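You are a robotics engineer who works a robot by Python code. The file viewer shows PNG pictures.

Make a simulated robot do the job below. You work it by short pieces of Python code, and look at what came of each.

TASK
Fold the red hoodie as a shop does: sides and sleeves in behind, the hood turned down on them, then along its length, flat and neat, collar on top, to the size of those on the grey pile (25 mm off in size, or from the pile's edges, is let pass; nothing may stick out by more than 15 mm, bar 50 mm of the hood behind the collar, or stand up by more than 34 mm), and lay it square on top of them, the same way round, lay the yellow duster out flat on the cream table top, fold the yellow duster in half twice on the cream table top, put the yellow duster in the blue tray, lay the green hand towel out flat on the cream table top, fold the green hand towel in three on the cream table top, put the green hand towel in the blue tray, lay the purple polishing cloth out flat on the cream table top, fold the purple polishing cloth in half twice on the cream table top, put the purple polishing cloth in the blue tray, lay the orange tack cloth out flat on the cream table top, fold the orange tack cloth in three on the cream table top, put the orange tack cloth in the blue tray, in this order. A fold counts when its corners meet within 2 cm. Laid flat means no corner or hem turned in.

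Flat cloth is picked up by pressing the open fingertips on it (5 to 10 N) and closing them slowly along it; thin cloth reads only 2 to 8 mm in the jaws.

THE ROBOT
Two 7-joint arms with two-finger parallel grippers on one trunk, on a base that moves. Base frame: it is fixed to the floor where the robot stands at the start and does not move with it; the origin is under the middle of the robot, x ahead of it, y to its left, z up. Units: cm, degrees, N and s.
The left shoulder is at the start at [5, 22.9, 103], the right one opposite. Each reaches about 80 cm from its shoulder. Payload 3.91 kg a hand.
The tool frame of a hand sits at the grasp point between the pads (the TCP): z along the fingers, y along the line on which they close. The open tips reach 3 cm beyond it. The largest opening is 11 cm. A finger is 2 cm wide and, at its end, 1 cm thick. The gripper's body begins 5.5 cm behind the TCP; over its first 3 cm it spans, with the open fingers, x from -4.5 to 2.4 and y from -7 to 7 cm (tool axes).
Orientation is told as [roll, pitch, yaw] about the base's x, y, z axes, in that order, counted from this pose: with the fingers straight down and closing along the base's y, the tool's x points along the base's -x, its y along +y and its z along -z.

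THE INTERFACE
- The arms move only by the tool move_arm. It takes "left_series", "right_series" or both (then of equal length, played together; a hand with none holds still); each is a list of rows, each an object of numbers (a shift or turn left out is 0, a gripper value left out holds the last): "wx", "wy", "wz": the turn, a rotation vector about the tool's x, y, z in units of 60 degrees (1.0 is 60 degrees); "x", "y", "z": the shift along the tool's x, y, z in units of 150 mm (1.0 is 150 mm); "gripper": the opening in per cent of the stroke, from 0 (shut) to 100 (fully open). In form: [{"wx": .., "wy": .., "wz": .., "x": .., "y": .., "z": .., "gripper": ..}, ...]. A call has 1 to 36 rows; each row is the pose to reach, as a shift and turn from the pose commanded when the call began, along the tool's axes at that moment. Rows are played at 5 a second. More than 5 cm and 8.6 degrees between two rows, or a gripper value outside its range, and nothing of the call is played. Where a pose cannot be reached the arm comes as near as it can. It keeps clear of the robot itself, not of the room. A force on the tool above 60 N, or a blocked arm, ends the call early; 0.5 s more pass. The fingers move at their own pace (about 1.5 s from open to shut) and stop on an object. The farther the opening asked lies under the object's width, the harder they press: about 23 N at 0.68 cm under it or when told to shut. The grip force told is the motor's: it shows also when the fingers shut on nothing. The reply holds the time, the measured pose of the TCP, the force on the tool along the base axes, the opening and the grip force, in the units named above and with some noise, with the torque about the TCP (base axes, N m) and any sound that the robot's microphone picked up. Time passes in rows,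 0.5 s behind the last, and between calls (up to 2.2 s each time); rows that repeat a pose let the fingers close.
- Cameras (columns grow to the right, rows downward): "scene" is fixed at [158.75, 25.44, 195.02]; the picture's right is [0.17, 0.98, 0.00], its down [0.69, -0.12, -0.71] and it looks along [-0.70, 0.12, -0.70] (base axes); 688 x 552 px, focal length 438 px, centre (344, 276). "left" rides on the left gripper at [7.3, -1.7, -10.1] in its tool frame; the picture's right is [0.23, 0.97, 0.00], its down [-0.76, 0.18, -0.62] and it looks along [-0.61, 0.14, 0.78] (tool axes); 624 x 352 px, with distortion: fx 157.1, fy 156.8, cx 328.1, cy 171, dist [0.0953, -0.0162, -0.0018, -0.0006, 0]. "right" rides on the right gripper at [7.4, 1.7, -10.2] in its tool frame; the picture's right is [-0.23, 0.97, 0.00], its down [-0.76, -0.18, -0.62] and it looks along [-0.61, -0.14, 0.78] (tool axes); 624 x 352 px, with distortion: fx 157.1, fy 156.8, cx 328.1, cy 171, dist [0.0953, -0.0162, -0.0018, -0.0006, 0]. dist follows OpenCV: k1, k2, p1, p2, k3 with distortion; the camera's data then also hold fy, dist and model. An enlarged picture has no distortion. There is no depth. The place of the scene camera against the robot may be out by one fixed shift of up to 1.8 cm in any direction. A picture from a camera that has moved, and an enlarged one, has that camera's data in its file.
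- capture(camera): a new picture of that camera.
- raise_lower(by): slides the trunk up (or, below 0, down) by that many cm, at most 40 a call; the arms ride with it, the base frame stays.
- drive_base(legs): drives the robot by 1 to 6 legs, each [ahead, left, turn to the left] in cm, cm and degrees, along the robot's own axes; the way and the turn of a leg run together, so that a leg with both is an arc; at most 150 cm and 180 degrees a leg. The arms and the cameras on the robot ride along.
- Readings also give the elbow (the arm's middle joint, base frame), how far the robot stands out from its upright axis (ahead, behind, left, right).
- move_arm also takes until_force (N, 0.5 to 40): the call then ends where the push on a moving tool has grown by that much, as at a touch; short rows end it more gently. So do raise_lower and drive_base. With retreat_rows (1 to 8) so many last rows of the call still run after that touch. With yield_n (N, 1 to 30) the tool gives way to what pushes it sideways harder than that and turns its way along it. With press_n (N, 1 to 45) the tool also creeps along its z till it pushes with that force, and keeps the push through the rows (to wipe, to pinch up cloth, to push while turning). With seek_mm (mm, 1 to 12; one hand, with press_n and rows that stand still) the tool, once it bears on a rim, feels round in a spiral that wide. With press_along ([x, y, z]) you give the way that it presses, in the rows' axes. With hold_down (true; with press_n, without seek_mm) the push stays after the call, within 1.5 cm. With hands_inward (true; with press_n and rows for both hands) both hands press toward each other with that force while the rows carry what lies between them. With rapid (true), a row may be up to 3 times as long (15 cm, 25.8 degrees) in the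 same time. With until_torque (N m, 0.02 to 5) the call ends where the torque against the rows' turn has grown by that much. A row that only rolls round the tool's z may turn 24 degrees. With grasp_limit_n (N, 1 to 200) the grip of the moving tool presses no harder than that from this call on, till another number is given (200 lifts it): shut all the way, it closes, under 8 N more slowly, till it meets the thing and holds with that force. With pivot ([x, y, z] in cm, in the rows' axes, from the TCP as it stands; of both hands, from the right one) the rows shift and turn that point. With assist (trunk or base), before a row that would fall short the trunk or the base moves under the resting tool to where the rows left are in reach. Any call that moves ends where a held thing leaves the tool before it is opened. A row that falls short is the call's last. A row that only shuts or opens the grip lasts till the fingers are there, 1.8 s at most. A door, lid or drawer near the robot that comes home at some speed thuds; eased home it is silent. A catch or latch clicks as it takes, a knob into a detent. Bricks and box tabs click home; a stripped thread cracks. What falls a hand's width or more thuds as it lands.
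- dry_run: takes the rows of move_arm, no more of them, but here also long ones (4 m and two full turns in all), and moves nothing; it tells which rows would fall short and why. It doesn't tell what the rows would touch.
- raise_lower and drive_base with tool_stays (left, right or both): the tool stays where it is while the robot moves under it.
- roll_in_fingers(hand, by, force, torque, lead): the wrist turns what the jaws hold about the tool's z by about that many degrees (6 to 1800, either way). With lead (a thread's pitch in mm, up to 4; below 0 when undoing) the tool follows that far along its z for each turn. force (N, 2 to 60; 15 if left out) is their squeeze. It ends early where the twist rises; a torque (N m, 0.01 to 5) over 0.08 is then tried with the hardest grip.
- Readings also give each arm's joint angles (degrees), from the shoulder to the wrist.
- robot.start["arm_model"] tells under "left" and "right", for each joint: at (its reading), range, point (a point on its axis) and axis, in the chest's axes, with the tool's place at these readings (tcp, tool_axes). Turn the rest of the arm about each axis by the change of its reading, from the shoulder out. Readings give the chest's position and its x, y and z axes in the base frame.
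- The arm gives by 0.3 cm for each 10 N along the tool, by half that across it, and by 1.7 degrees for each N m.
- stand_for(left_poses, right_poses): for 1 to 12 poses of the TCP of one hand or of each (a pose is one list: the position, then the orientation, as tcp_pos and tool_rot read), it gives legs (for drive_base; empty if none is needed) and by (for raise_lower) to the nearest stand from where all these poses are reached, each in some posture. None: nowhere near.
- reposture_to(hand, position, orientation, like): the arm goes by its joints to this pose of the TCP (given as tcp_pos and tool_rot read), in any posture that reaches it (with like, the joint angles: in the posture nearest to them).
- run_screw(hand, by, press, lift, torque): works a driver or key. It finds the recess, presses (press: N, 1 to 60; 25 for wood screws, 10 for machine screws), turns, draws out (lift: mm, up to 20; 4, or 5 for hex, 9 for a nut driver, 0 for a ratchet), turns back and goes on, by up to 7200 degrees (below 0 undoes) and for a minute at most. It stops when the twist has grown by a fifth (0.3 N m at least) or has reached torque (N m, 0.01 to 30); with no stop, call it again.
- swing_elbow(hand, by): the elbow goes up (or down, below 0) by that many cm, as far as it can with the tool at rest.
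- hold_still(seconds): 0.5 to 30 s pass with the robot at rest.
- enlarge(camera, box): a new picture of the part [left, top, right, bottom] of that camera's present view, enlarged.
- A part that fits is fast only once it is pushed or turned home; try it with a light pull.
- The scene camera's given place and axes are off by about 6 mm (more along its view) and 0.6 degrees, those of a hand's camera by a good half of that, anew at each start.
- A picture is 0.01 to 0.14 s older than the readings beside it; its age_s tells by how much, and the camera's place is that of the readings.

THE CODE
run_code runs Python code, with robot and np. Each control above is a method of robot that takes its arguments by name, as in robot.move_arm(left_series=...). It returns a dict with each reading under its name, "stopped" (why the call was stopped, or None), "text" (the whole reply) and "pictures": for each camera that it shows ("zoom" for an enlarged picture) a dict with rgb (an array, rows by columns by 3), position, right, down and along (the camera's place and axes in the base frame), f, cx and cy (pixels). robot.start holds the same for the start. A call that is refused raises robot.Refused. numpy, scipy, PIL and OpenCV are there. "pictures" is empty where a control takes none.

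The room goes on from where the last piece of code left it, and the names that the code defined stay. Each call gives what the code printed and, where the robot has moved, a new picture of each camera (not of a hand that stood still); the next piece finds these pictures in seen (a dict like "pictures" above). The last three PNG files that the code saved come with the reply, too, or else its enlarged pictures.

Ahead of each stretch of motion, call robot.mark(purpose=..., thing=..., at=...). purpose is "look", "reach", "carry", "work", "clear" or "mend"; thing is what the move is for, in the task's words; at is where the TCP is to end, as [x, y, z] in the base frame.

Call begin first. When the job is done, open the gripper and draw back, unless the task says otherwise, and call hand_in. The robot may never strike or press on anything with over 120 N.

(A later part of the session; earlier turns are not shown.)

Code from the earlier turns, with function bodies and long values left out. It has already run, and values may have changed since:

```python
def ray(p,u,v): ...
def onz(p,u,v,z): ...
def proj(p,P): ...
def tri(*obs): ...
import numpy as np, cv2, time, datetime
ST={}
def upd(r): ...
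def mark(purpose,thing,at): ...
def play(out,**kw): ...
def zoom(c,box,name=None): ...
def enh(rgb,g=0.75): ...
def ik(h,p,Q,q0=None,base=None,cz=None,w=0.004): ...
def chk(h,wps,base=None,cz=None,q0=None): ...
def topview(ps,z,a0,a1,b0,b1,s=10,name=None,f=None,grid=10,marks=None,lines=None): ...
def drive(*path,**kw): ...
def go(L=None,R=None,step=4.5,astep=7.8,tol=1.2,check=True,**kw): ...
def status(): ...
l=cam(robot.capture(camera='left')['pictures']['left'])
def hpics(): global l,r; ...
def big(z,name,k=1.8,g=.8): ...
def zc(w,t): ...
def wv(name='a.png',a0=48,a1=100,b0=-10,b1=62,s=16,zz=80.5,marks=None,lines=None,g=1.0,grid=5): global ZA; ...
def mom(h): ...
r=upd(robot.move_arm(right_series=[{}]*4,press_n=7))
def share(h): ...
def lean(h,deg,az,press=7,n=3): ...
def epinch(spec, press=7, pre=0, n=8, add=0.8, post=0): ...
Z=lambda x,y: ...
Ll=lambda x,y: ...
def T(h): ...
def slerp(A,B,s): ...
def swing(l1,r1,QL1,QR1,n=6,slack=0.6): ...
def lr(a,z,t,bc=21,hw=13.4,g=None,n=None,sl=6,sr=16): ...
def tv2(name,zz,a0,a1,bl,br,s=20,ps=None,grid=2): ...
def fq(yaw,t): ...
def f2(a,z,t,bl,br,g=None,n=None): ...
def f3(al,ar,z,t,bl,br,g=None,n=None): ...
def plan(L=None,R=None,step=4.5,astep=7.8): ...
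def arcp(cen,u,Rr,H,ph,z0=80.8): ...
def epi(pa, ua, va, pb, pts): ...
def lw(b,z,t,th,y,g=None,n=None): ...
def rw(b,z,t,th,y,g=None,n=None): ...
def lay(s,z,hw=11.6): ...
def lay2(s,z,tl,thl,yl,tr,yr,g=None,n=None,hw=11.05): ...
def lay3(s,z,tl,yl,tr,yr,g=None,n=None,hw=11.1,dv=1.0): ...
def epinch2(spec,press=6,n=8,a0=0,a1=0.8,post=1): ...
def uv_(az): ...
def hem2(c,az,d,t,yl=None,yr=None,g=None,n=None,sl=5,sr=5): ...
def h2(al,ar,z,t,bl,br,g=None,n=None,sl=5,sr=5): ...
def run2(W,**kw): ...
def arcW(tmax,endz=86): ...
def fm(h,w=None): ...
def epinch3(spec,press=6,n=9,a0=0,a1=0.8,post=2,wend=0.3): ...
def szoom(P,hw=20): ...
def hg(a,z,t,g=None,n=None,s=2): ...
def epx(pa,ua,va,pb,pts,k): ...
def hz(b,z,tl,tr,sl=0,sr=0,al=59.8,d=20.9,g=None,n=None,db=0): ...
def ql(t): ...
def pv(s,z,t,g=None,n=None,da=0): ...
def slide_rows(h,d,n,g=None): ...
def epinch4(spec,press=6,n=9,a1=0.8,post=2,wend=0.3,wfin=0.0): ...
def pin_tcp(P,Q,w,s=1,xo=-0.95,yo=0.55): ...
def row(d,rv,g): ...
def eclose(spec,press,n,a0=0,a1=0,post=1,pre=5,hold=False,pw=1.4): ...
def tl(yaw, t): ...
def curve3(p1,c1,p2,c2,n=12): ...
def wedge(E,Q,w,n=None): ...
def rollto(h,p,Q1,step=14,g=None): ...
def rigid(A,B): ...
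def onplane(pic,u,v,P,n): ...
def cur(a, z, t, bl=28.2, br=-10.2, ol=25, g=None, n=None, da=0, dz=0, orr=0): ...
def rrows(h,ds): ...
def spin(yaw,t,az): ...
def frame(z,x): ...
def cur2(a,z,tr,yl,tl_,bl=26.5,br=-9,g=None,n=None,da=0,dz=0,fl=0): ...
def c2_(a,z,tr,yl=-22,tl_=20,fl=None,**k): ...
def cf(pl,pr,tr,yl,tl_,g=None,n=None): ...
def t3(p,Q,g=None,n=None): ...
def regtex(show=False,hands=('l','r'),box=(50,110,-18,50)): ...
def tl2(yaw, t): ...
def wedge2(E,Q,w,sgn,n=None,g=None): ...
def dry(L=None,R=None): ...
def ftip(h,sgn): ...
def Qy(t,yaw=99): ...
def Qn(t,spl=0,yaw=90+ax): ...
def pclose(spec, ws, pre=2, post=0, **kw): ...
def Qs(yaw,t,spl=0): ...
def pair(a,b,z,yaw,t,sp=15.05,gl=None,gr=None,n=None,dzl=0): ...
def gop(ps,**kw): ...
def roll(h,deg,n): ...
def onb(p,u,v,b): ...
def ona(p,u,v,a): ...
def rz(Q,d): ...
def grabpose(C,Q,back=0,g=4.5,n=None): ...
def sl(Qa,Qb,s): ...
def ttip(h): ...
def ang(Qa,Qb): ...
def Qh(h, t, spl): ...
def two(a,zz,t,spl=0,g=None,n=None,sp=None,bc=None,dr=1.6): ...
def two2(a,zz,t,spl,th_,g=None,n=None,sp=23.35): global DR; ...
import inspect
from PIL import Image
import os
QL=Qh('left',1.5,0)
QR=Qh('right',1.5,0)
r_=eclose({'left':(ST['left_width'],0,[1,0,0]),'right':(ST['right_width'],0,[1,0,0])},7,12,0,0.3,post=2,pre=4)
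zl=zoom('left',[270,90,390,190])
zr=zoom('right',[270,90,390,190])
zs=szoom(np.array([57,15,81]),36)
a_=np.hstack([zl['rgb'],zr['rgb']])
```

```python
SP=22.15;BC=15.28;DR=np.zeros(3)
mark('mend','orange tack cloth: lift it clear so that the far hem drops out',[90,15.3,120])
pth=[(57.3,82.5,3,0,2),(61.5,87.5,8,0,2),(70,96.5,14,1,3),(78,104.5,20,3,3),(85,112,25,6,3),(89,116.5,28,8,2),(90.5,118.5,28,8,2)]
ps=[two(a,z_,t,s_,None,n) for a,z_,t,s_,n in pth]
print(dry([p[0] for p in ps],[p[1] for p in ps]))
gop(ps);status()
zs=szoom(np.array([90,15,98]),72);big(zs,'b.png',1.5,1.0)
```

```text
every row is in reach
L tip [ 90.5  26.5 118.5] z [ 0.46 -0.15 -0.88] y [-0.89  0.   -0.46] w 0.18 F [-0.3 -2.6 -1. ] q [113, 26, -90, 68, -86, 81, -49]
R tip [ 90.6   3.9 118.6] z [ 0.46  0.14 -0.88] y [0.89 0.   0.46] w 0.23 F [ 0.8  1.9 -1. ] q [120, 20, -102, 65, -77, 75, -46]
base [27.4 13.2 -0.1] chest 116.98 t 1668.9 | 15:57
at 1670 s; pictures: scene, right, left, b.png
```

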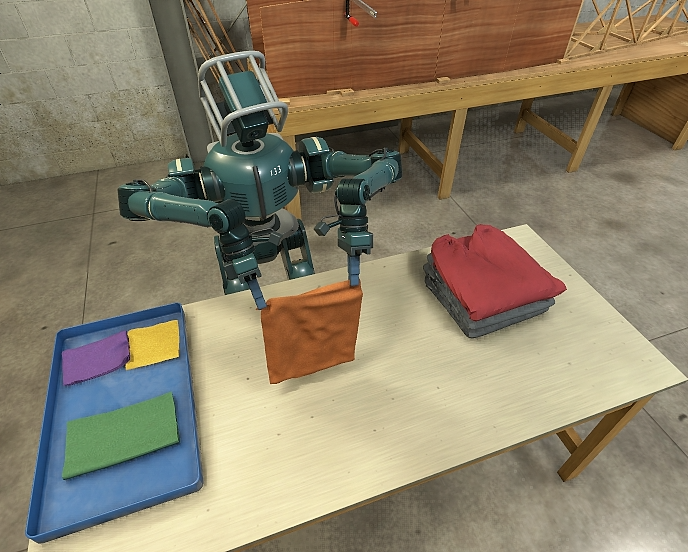

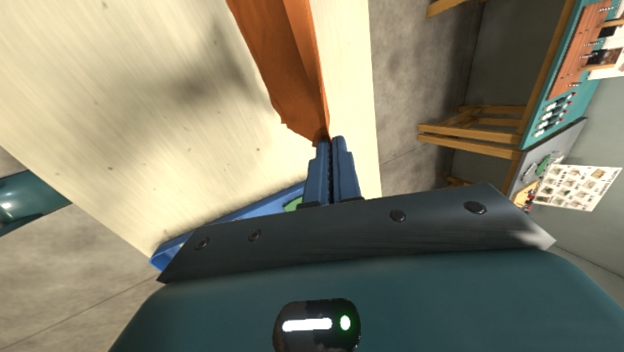

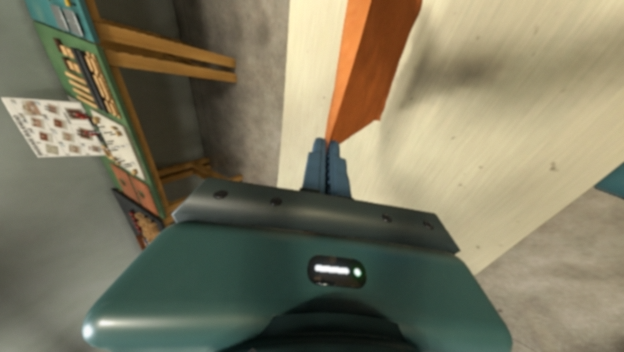

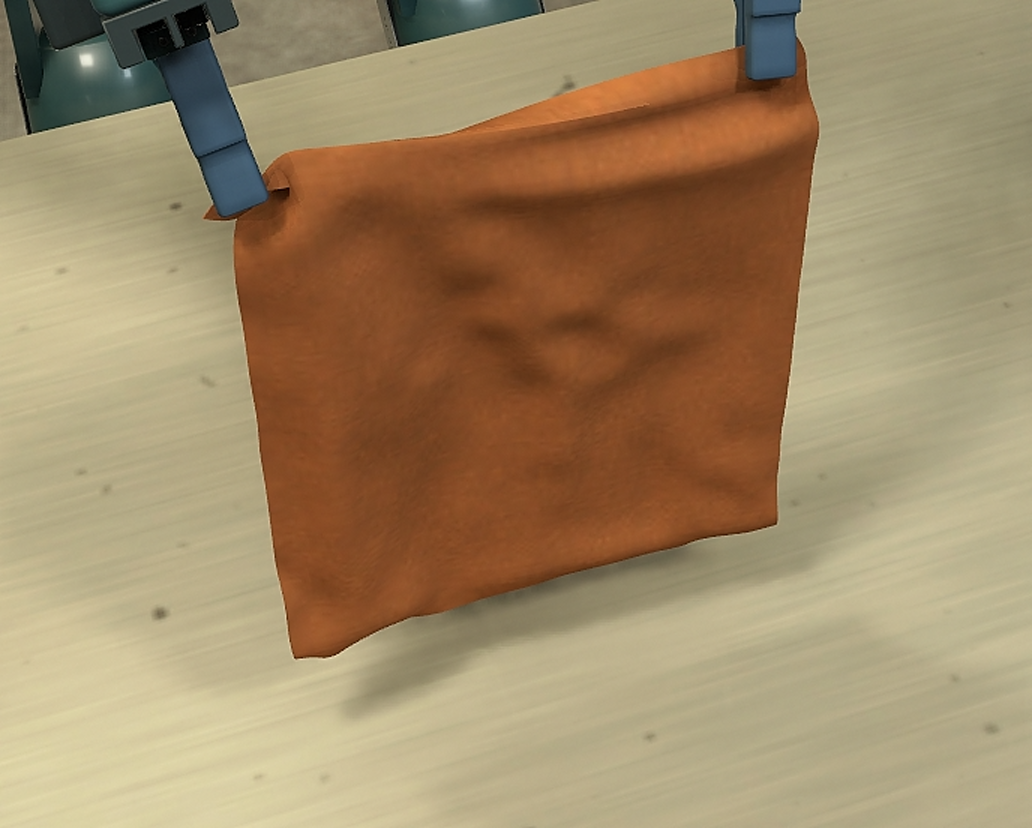

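```python
zl=zoom('left',[320,0,460,150]);zr=zoom('right',[200,0,340,150])
a_=np.hstack([enh(zl['rgb'],1.3),enh(zr['rgb'],1.3)]);Image.fromarray(a_).resize((a_.shape[1]*5//4,a_.shape[0]*5//4)).save('a.png')
zl2=zoom('left',[355,85,415,130]);zr2=zoom('right',[250,90,310,135])
a_=np.hstack([enh(zl2['rgb'],1.3),enh(zr2['rgb'],1.3)]);Image.fromarray(a_).save('c.png')
zs=szoom(np.array([90,15,85]),42);big(zs,'b.png',1.8,1.3)
```

```text
at 1671 s; pictures: a.png, c.png, b.png
```

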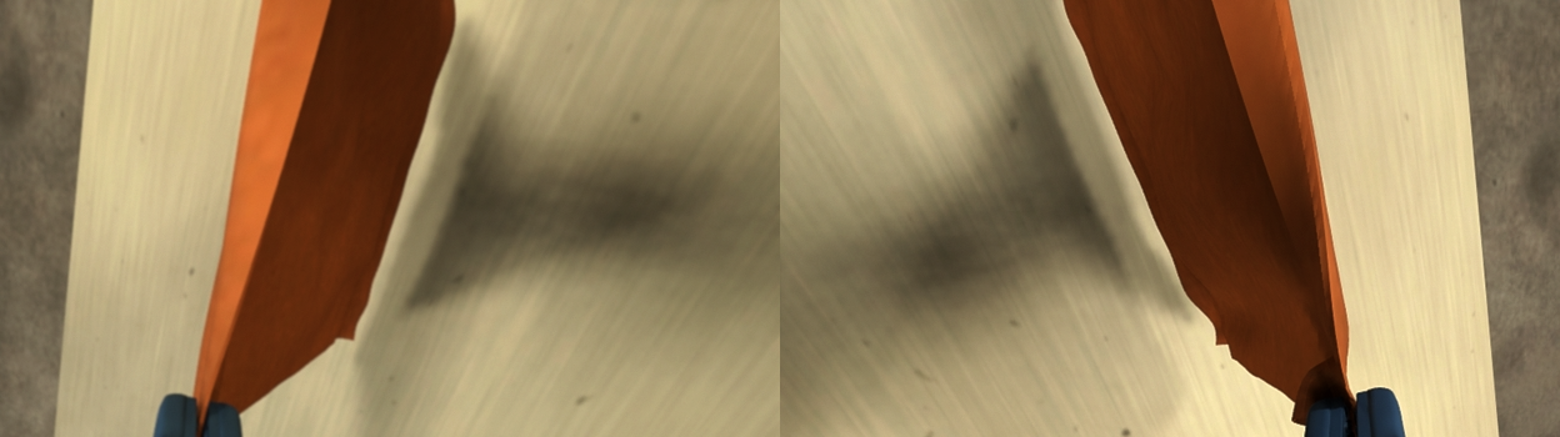

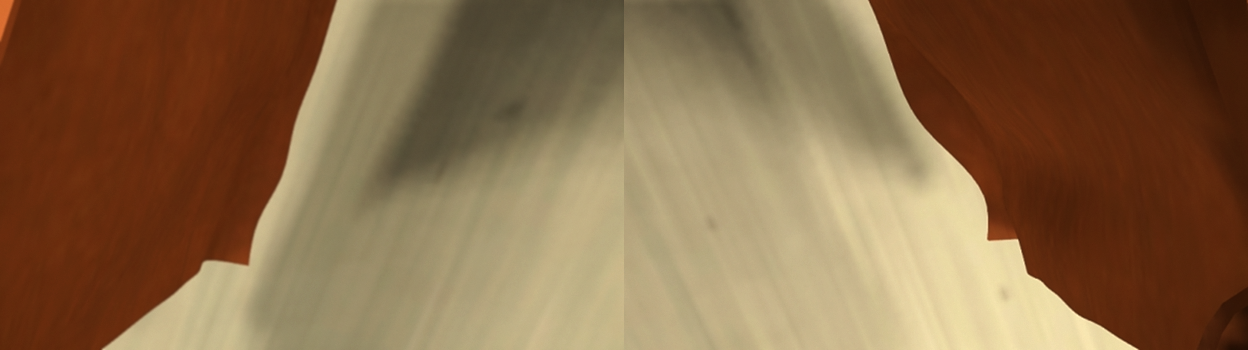

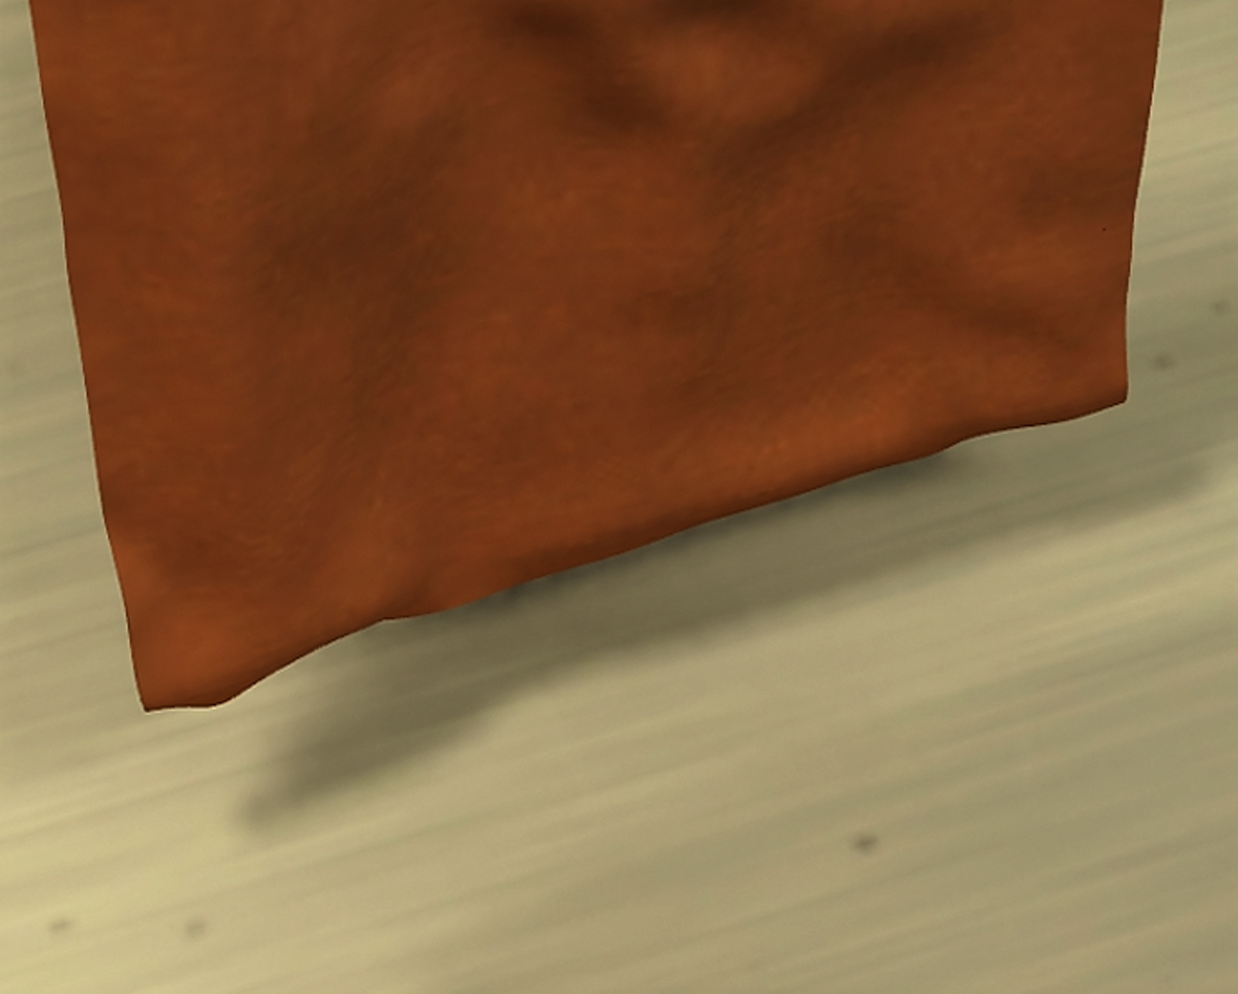

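```python
old=(zl2,zr2)
zl3=zoom('left',[355,85,415,130]);zr3=zoom('right',[250,90,310,135])
upd(robot.hold_still(seconds=4))
zl4=zoom('left',[355,85,415,130]);zr4=zoom('right',[250,90,310,135])
a_=np.vstack([np.hstack([enh(x['rgb'],1.6),enh(y['rgb'],1.6)]) for x,y in(old,(zl3,zr3),(zl4,zr4))]);Image.fromarray(a_).save('c.png')
zs=szoom(np.array([90,15,85]),42);big(zs,'b.png',1.8,1.3)
```

```text
at 1675 s; pictures: scene, c.png, b.png
```

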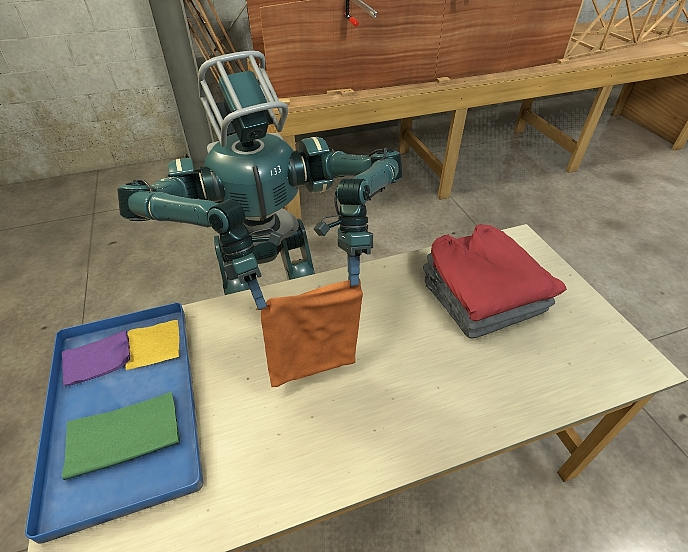

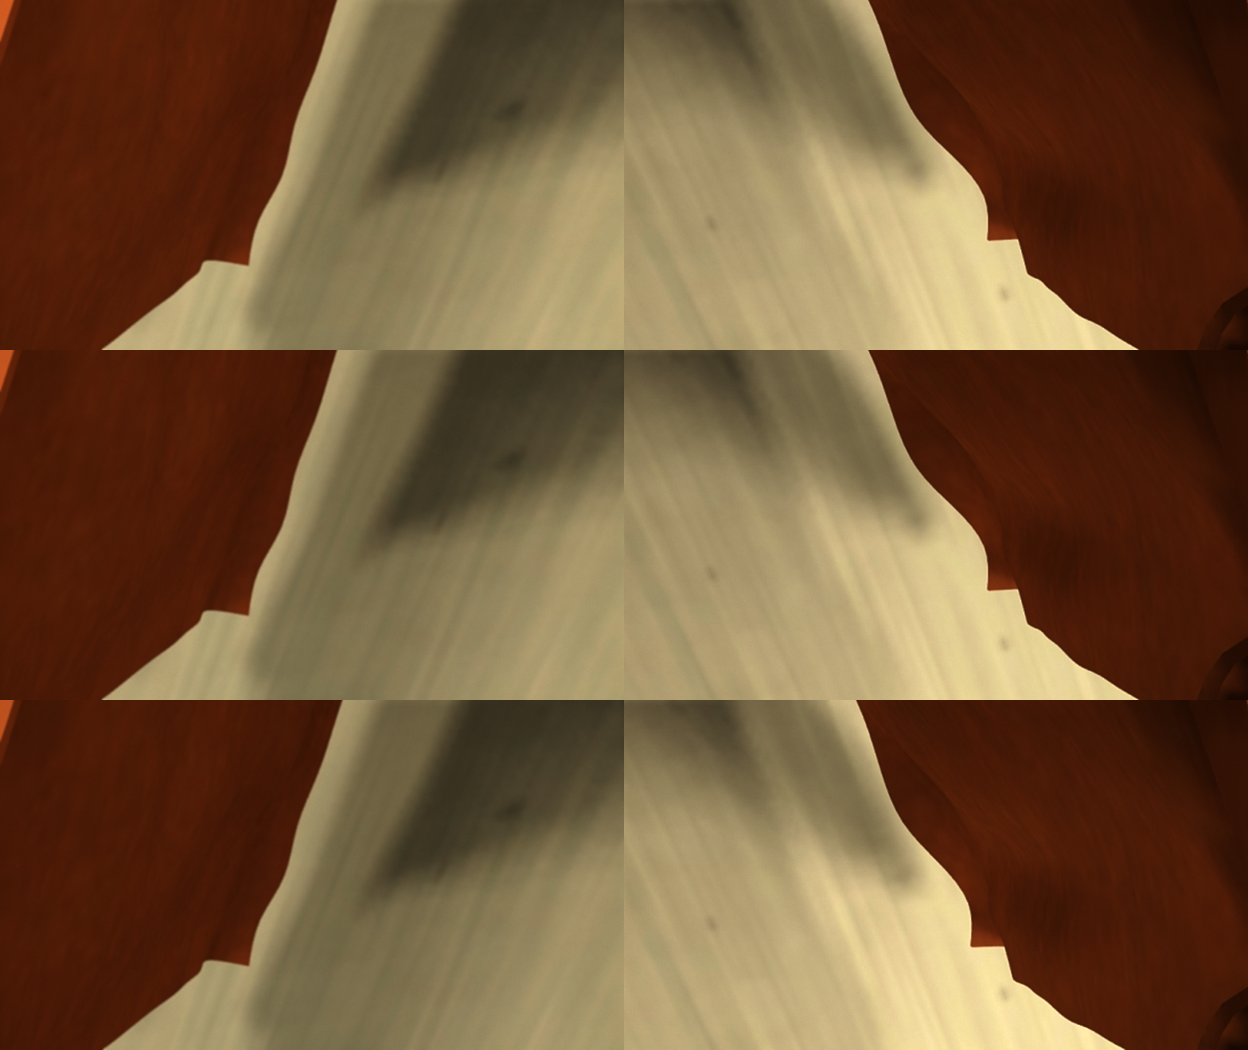

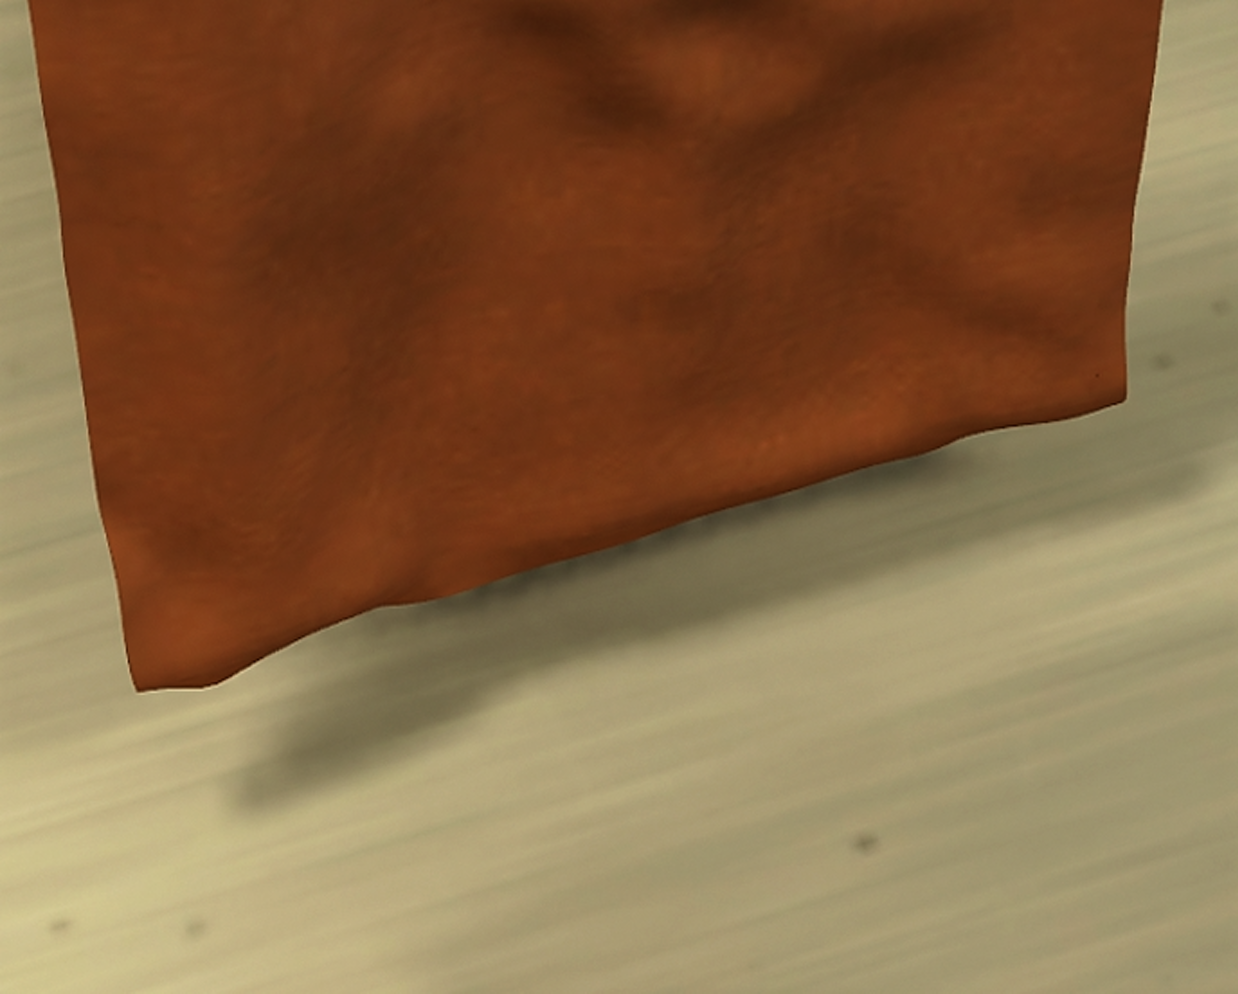

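```python
def tri2(obs):
    A=np.zeros((3,3));b=np.zeros(3);rs=[]
    for c,u,v in obs:
        d=ray(c,u,v);
        if isinstance(d,tuple): o,d=d
        else: o=np.array(c['position'])
        d=d/np.linalg.norm(d);M=np.eye(3)-np.outer(d,d);A+=M;b+=M@o;rs.append((o,d))
    P=np.linalg.solve(A,b);return P,[np.linalg.norm(np.cross(P-o,d)) for o,d in rs]
print(ray(zl4,203,262), zl4.keys())
```

```text
(array([ 85.64879698,  21.03465767, 131.21      ]), array([ 0.15276891,  0.14172731, -0.97804654])) dict_keys(['position', 'right', 'down', 'along', 'f', 'cx', 'cy', 'age_s', 'rgb'])
at 1675 s; pictures: none, as the robot has not moved
```

```python
EL,e=tri((zl4,203,262),(zs,1126/1.8,400/1.8));print('L elbow',EL.round(2),e)
ER,e=tri((zr4,1004-624,247),(zs,137/1.8,691/1.8));print('R elbow',ER.round(2),e)
for E_,c_,u,v in((EL,zl4,249,266),(ER,zr4,971-624,247)):
    o,d=ray(c_,u,v);t0=(E_-o)@d
    for dt in(-1.5,-1,-0.5,0,0.5,1,1.5):
        P=o+d*(t0+dt);print(dt,(P-E_).round(2),np.linalg.norm(P-E_).round(2),(proj(zs,P)*1.8).round())
```

```text
L elbow [92.51 27.31 87.19] [0.11, 0.11]
R elbow [93.04  2.15 87.99] [0.13, 0.13]
-1.5 [-1.6  -0.38  1.28] 2.08 [1095.  322.]
-1 [-1.54 -0.31  0.78] 1.76 [1098.  335.]
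-0.5 [-1.48 -0.24  0.29] 1.53 [1101.  348.]
0 [-1.42 -0.18 -0.2 ] 1.45 [1104.  360.]
0.5 [-1.36 -0.11 -0.69] 1.53 [1107.  373.]
1 [-1.3  -0.04 -1.18] 1.76 [1110.  385.]
1.5 [-1.24  0.03 -1.67] 2.08 [1113.  398.]
-1.5 [-1.25  0.41  1.28] 1.84 [131. 613.]
-1 [-1.18  0.33  0.8 ] 1.46 [130. 627.]
-0.5 [-1.11  0.25  0.31] 1.18 [130. 642.]
0 [-1.04  0.17 -0.18] 1.06 [130. 657.]
0.5 [-0.96  0.09 -0.67] 1.18 [130. 671.]
1 [-0.89  0.   -1.16] 1.46 [129. 686.]
1.5 [-0.82 -0.08 -1.65] 1.84 [129. 700.]
at 1675 s; pictures: none, as the robot has not moved
```

```python
mark('work','orange tack cloth: lay out flat, hem trailing',[77,15.3,112])
pth=[(93.5,115.2,35,8,4),(93.3,113.6,35,8,2),(90,112.7,31,8,2),(85,111.7,27,6,3),(80.5,110.6,24,4,3),(77,109.3,22,2,2)]
ps=[two(a,z_,t,s_,None,n) for a,z_,t,s_,n in pth]
d_=dry([p[0] for p in ps],[p[1] for p in ps]);print(d_)
gop(ps);status()
zs=szoom(np.array([86,15,83]),42);big(zs,'b.png',1.8,1.3)
zl=zoom('left',[280,0,440,150]);zr=zoom('right',[220,0,380,150])
a_=np.hstack([enh(zl['rgb'],1.3),enh(zr['rgb'],1.3)]);Image.fromarray(a_).save('a.png')
```

```text
every row is in reach
L tip [ 76.9  26.6 109.7] z [ 0.38 -0.03 -0.92] y [-0.93 -0.   -0.38] w 0.18 F [-0.  -0.3 -0.3] q [115, 39, -96, 107, -89, 83, -22]
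R tip [ 77.    4.2 109.8] z [ 0.38  0.03 -0.92] y [ 0.93 -0.    0.38] w 0.23 F [0.6 0.4 0.5] q [125, 29, -109, 104, -81, 73, -18]
base [27.4 13.2 -0.1] chest 116.98 t 1678.8 | 15:59
at 1680 s; pictures: scene, right, left, b.png, a.png
```

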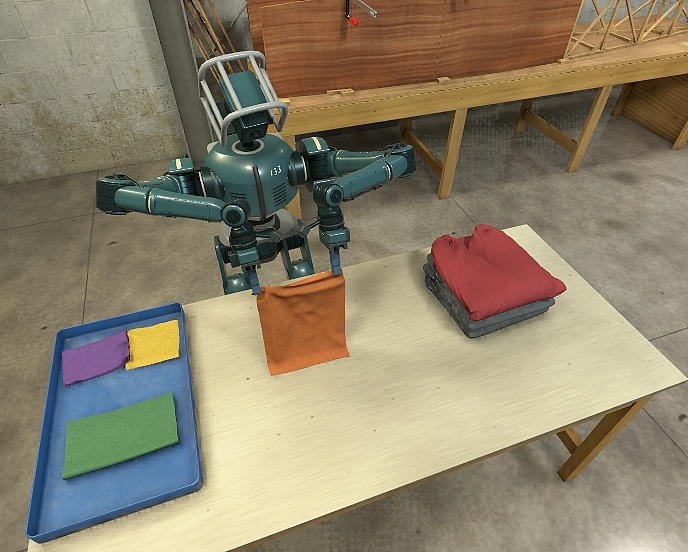

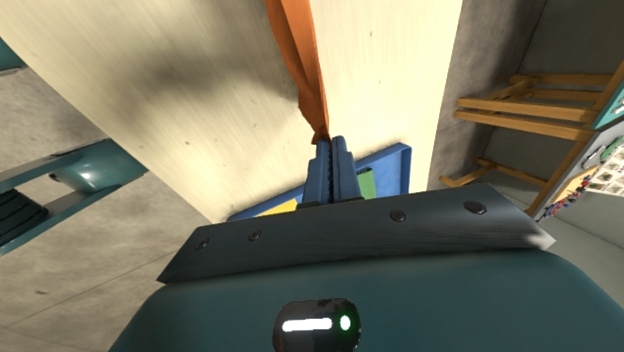

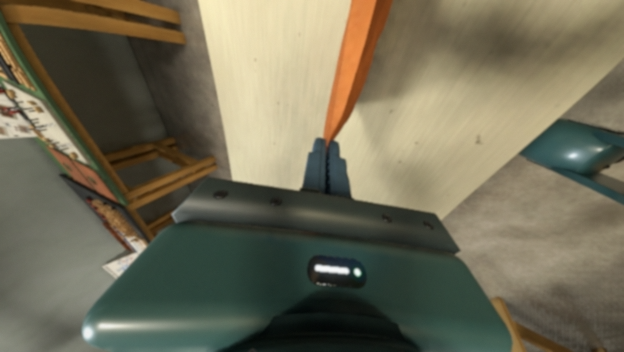

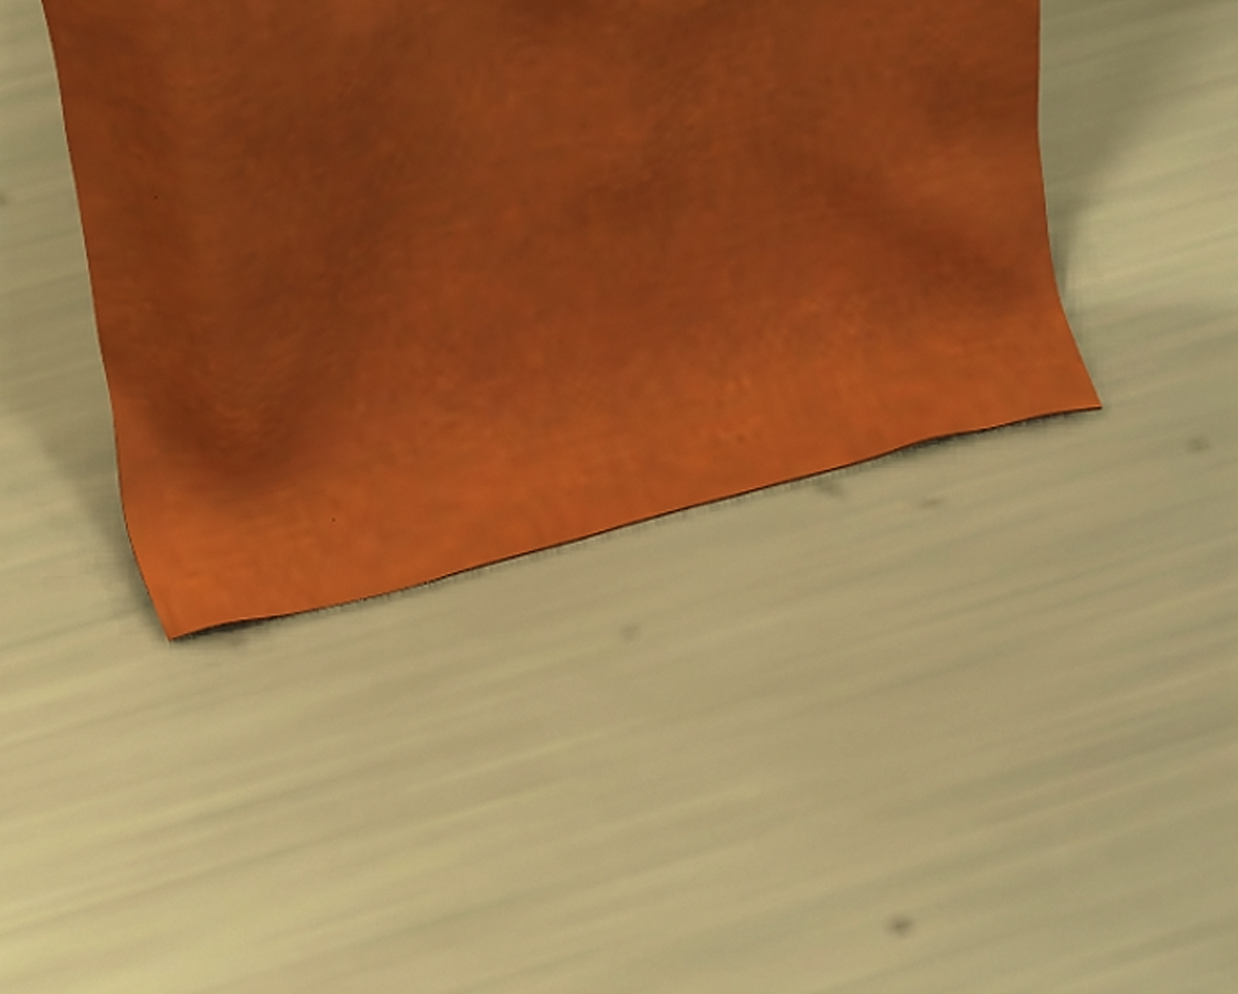

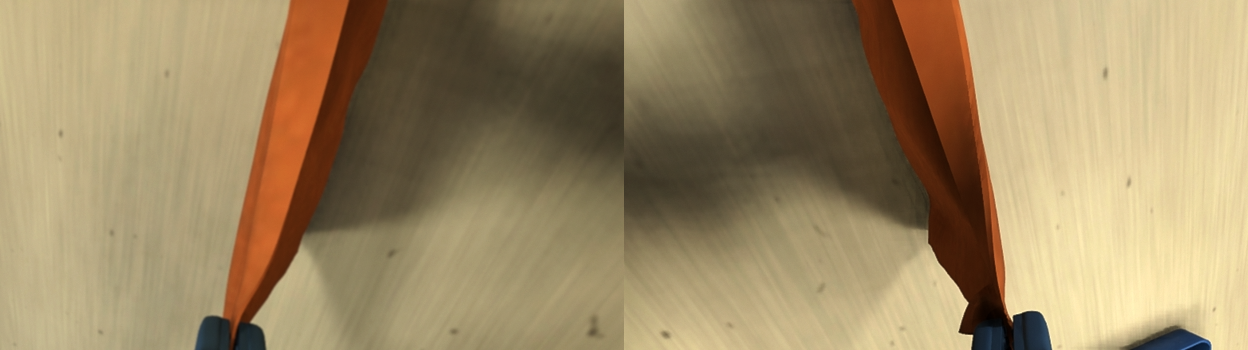

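```python
CLc=onz(zs,1101/1.8,407/1.8,80.3);CRc=onz(zs,171/1.8,640/1.8,80.3);print(CLc,CRc)
z1=szoom(CRc+[-1.5,1.5,0.5],7);z2=szoom(CLc+[-1.5,-1.5,0.5],7)
Image.fromarray(np.hstack([enh(z1['rgb'],1.3),enh(z2['rgb'],1.3)])).save('a.png')
zs=szoom(np.array([79,15,96]),72);big(zs,'b.png',1.5,1.2)
```

```text
[85.37150459 28.21550199 80.3       ] [84.37908789  3.22509216 80.3       ]
at 1680 s; pictures: a.png, b.png
```

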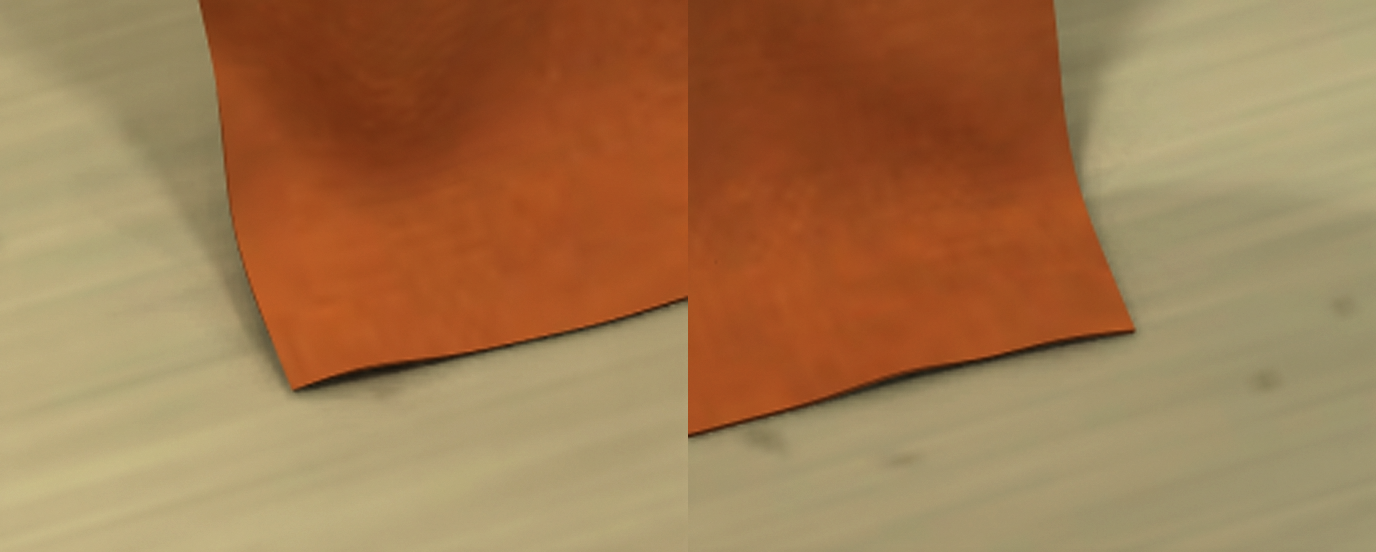

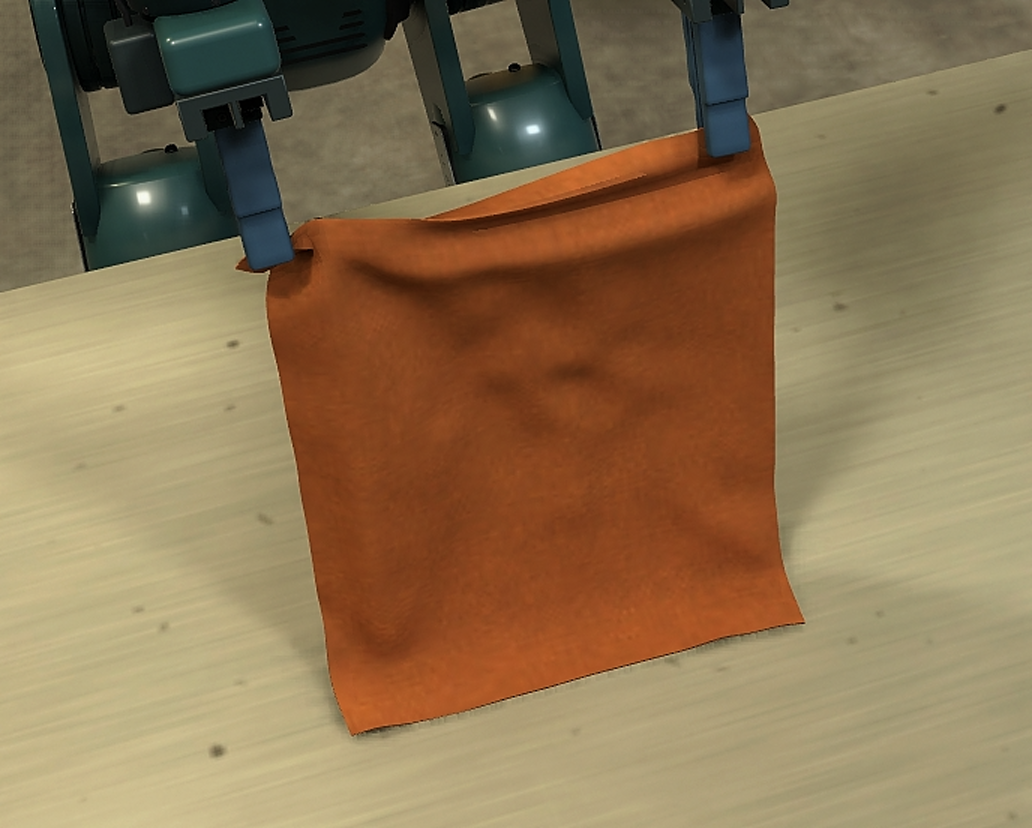

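```python
pts=[(752,114),(759,128),(763,155),(776,195),(775,300),(775,400),(775,480),(778,530),(785,567),(804,622)]
for b0,b1 in((27.9,28.2),(28.1,28.2),(27.7,28.2)):
    P=np.array([onb(zs,u/1.5,v/1.5,b0+(b1-b0)*k/(len(pts)-1)) for k,(u,v) in enumerate(pts)])
    print(P.round(1).tolist(),np.linalg.norm(np.diff(P,axis=0),axis=1).sum())
```

```text
[[77.7, 27.9, 112.0], [78.7, 27.9, 111.9], [79.2, 28.0, 110.6], [81.0, 28.0, 109.5], [80.8, 28.0, 101.9], [80.7, 28.1, 94.1], [80.7, 28.1, 87.3], [81.1, 28.1, 83.3], [82.2, 28.2, 81.4], [85.3, 28.2, 80.3]] 36.25281113757001
[[77.1, 28.1, 111.4], [78.2, 28.1, 111.4], [78.7, 28.1, 110.1], [80.6, 28.1, 109.1], [80.5, 28.1, 101.5], [80.5, 28.2, 93.7], [80.5, 28.2, 87.0], [81.0, 28.2, 83.2], [82.2, 28.2, 81.3], [85.3, 28.2, 80.3]] 36.088775269242944
[[78.3, 27.7, 112.6], [79.2, 27.8, 112.5], [79.6, 27.8, 111.0], [81.4, 27.9, 110.0], [81.1, 27.9, 102.2], [81.0, 28.0, 94.4], [80.9, 28.0, 87.5], [81.2, 28.1, 83.5], [82.3, 28.1, 81.4], [85.3, 28.2, 80.3]] 36.44399560940589
at 1680 s; pictures: none, as the robot has not moved
```

```python
pth=[(72.5,104.5,19,1,2),(66,97.3,14,0,3),(60,90.5,8,0,3),(55,85,3,0,3),(52,82,0,0,2),(51.0,80.9,0,0,2)]
ps=[two(a,z_,t,s_,None,n) for a,z_,t,s_,n in pth]
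print(dry([p[0] for p in ps],[p[1] for p in ps]))
for a in (51,49.5):
  for t in (1.5,-3):
    p=two(a,80.3,t)
    for h,w in zip(('left','right'),p):
        q,e,_=ik(h,w[0],w[1],ST[h+'_joint angles']);print(a,t,h,round(e,2),np.round(q))
print({k:v for k,v in ST.items() if 'chest' in k or 'trunk' in k})
print([l_ for l_ in robot.start['text'].split('\n') if 'trunk' in l_.lower()][:3])
```

```text
every row is in reach
51 1.5 left 0.01 [  77.   40. -116.  139. -125.   77.   16.]
51 1.5 right 0.01 [  87.   25. -124.  135. -120.   69.   27.]
51 -3 left 0.0 [  79.   40. -116.  137. -118.   74.   12.]
51 -3 right 0.01 [  89.   25. -124.  133. -113.   65.   22.]
49.5 1.5 left 0.15 [  75.   40. -117.  141. -127.   78.   19.]
49.5 1.5 right 0.01 [  85.   24. -123.  137. -122.   71.   30.]
49.5 -3 left 0.0 [  77.   40. -117.  139. -120.   75.   15.]
49.5 -3 right 0.01 [  87.   25. -124.  135. -115.   67.   25.]
{'trunk travel left (down, up)': [-38.9, 11.4], 'chest position': [25.53, 17.88, 116.98], 'chest axes': [[0.9889, 0.1487, -0.0002], [-0.1487, 0.9889, -0.0001], [0.0002, 0.0001, 1.0]]}
['trunk travel left (down, up): [-25.0, 25.3]']
at 1680 s; pictures: scene
```

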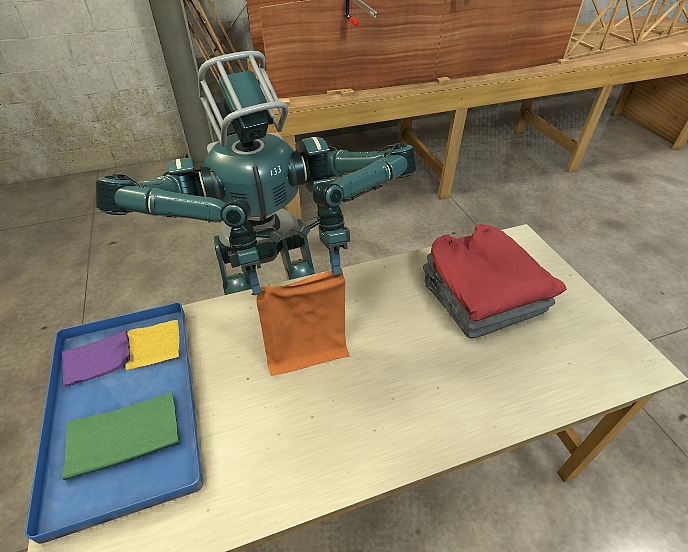

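```python
mark('work','orange tack cloth: lay out flat',[51.2,15.3,83.8])
pth=[(72.5,104.5,19,1,2),(66,97.5,15,0,3),(60,90.8,11,0,3),(55.2,85.4,7,0,3),(52.4,82.3,4,0,2),(51.2,80.9,3,0,3)]
ps=[two(a,z_,t,s_,None,n) for a,z_,t,s_,n in pth]
gop(ps);status()
wv('a.png',46,92,-4,36,s=22,zz=80.3,grid=5)
zl=zoom('left',[250,60,410,200]);zr=zoom('right',[250,60,410,200])
Image.fromarray(np.hstack([enh(zl['rgb'],1.1),enh(zr['rgb'],1.1)])).save('c.png')
zs=szoom(np.array([53,15,81]),36);big(zs,'b.png',1.8,1.0)
```

```text
L tip [51.  26.2 81.5] z [ 0.05  0.   -1.  ] y [-1.    0.   -0.05] w 0.18 F [ 1.2 -0.2  0.2] q [82, 38, -121, 140, -125, 75, 20]
R tip [51.1  4.4 81.2] z [ 0.05 -0.   -1.  ] y [ 1.   -0.    0.05] w 0.21 F [-0.2  0.6 -0.6] q [94, 19, -130, 136, -120, 63, 34]
base [27.4 13.2 -0.1] chest 117.19 t 1683.2 | 16:01
at 1683 s; pictures: scene, right, left, a.png, c.png, b.png
```

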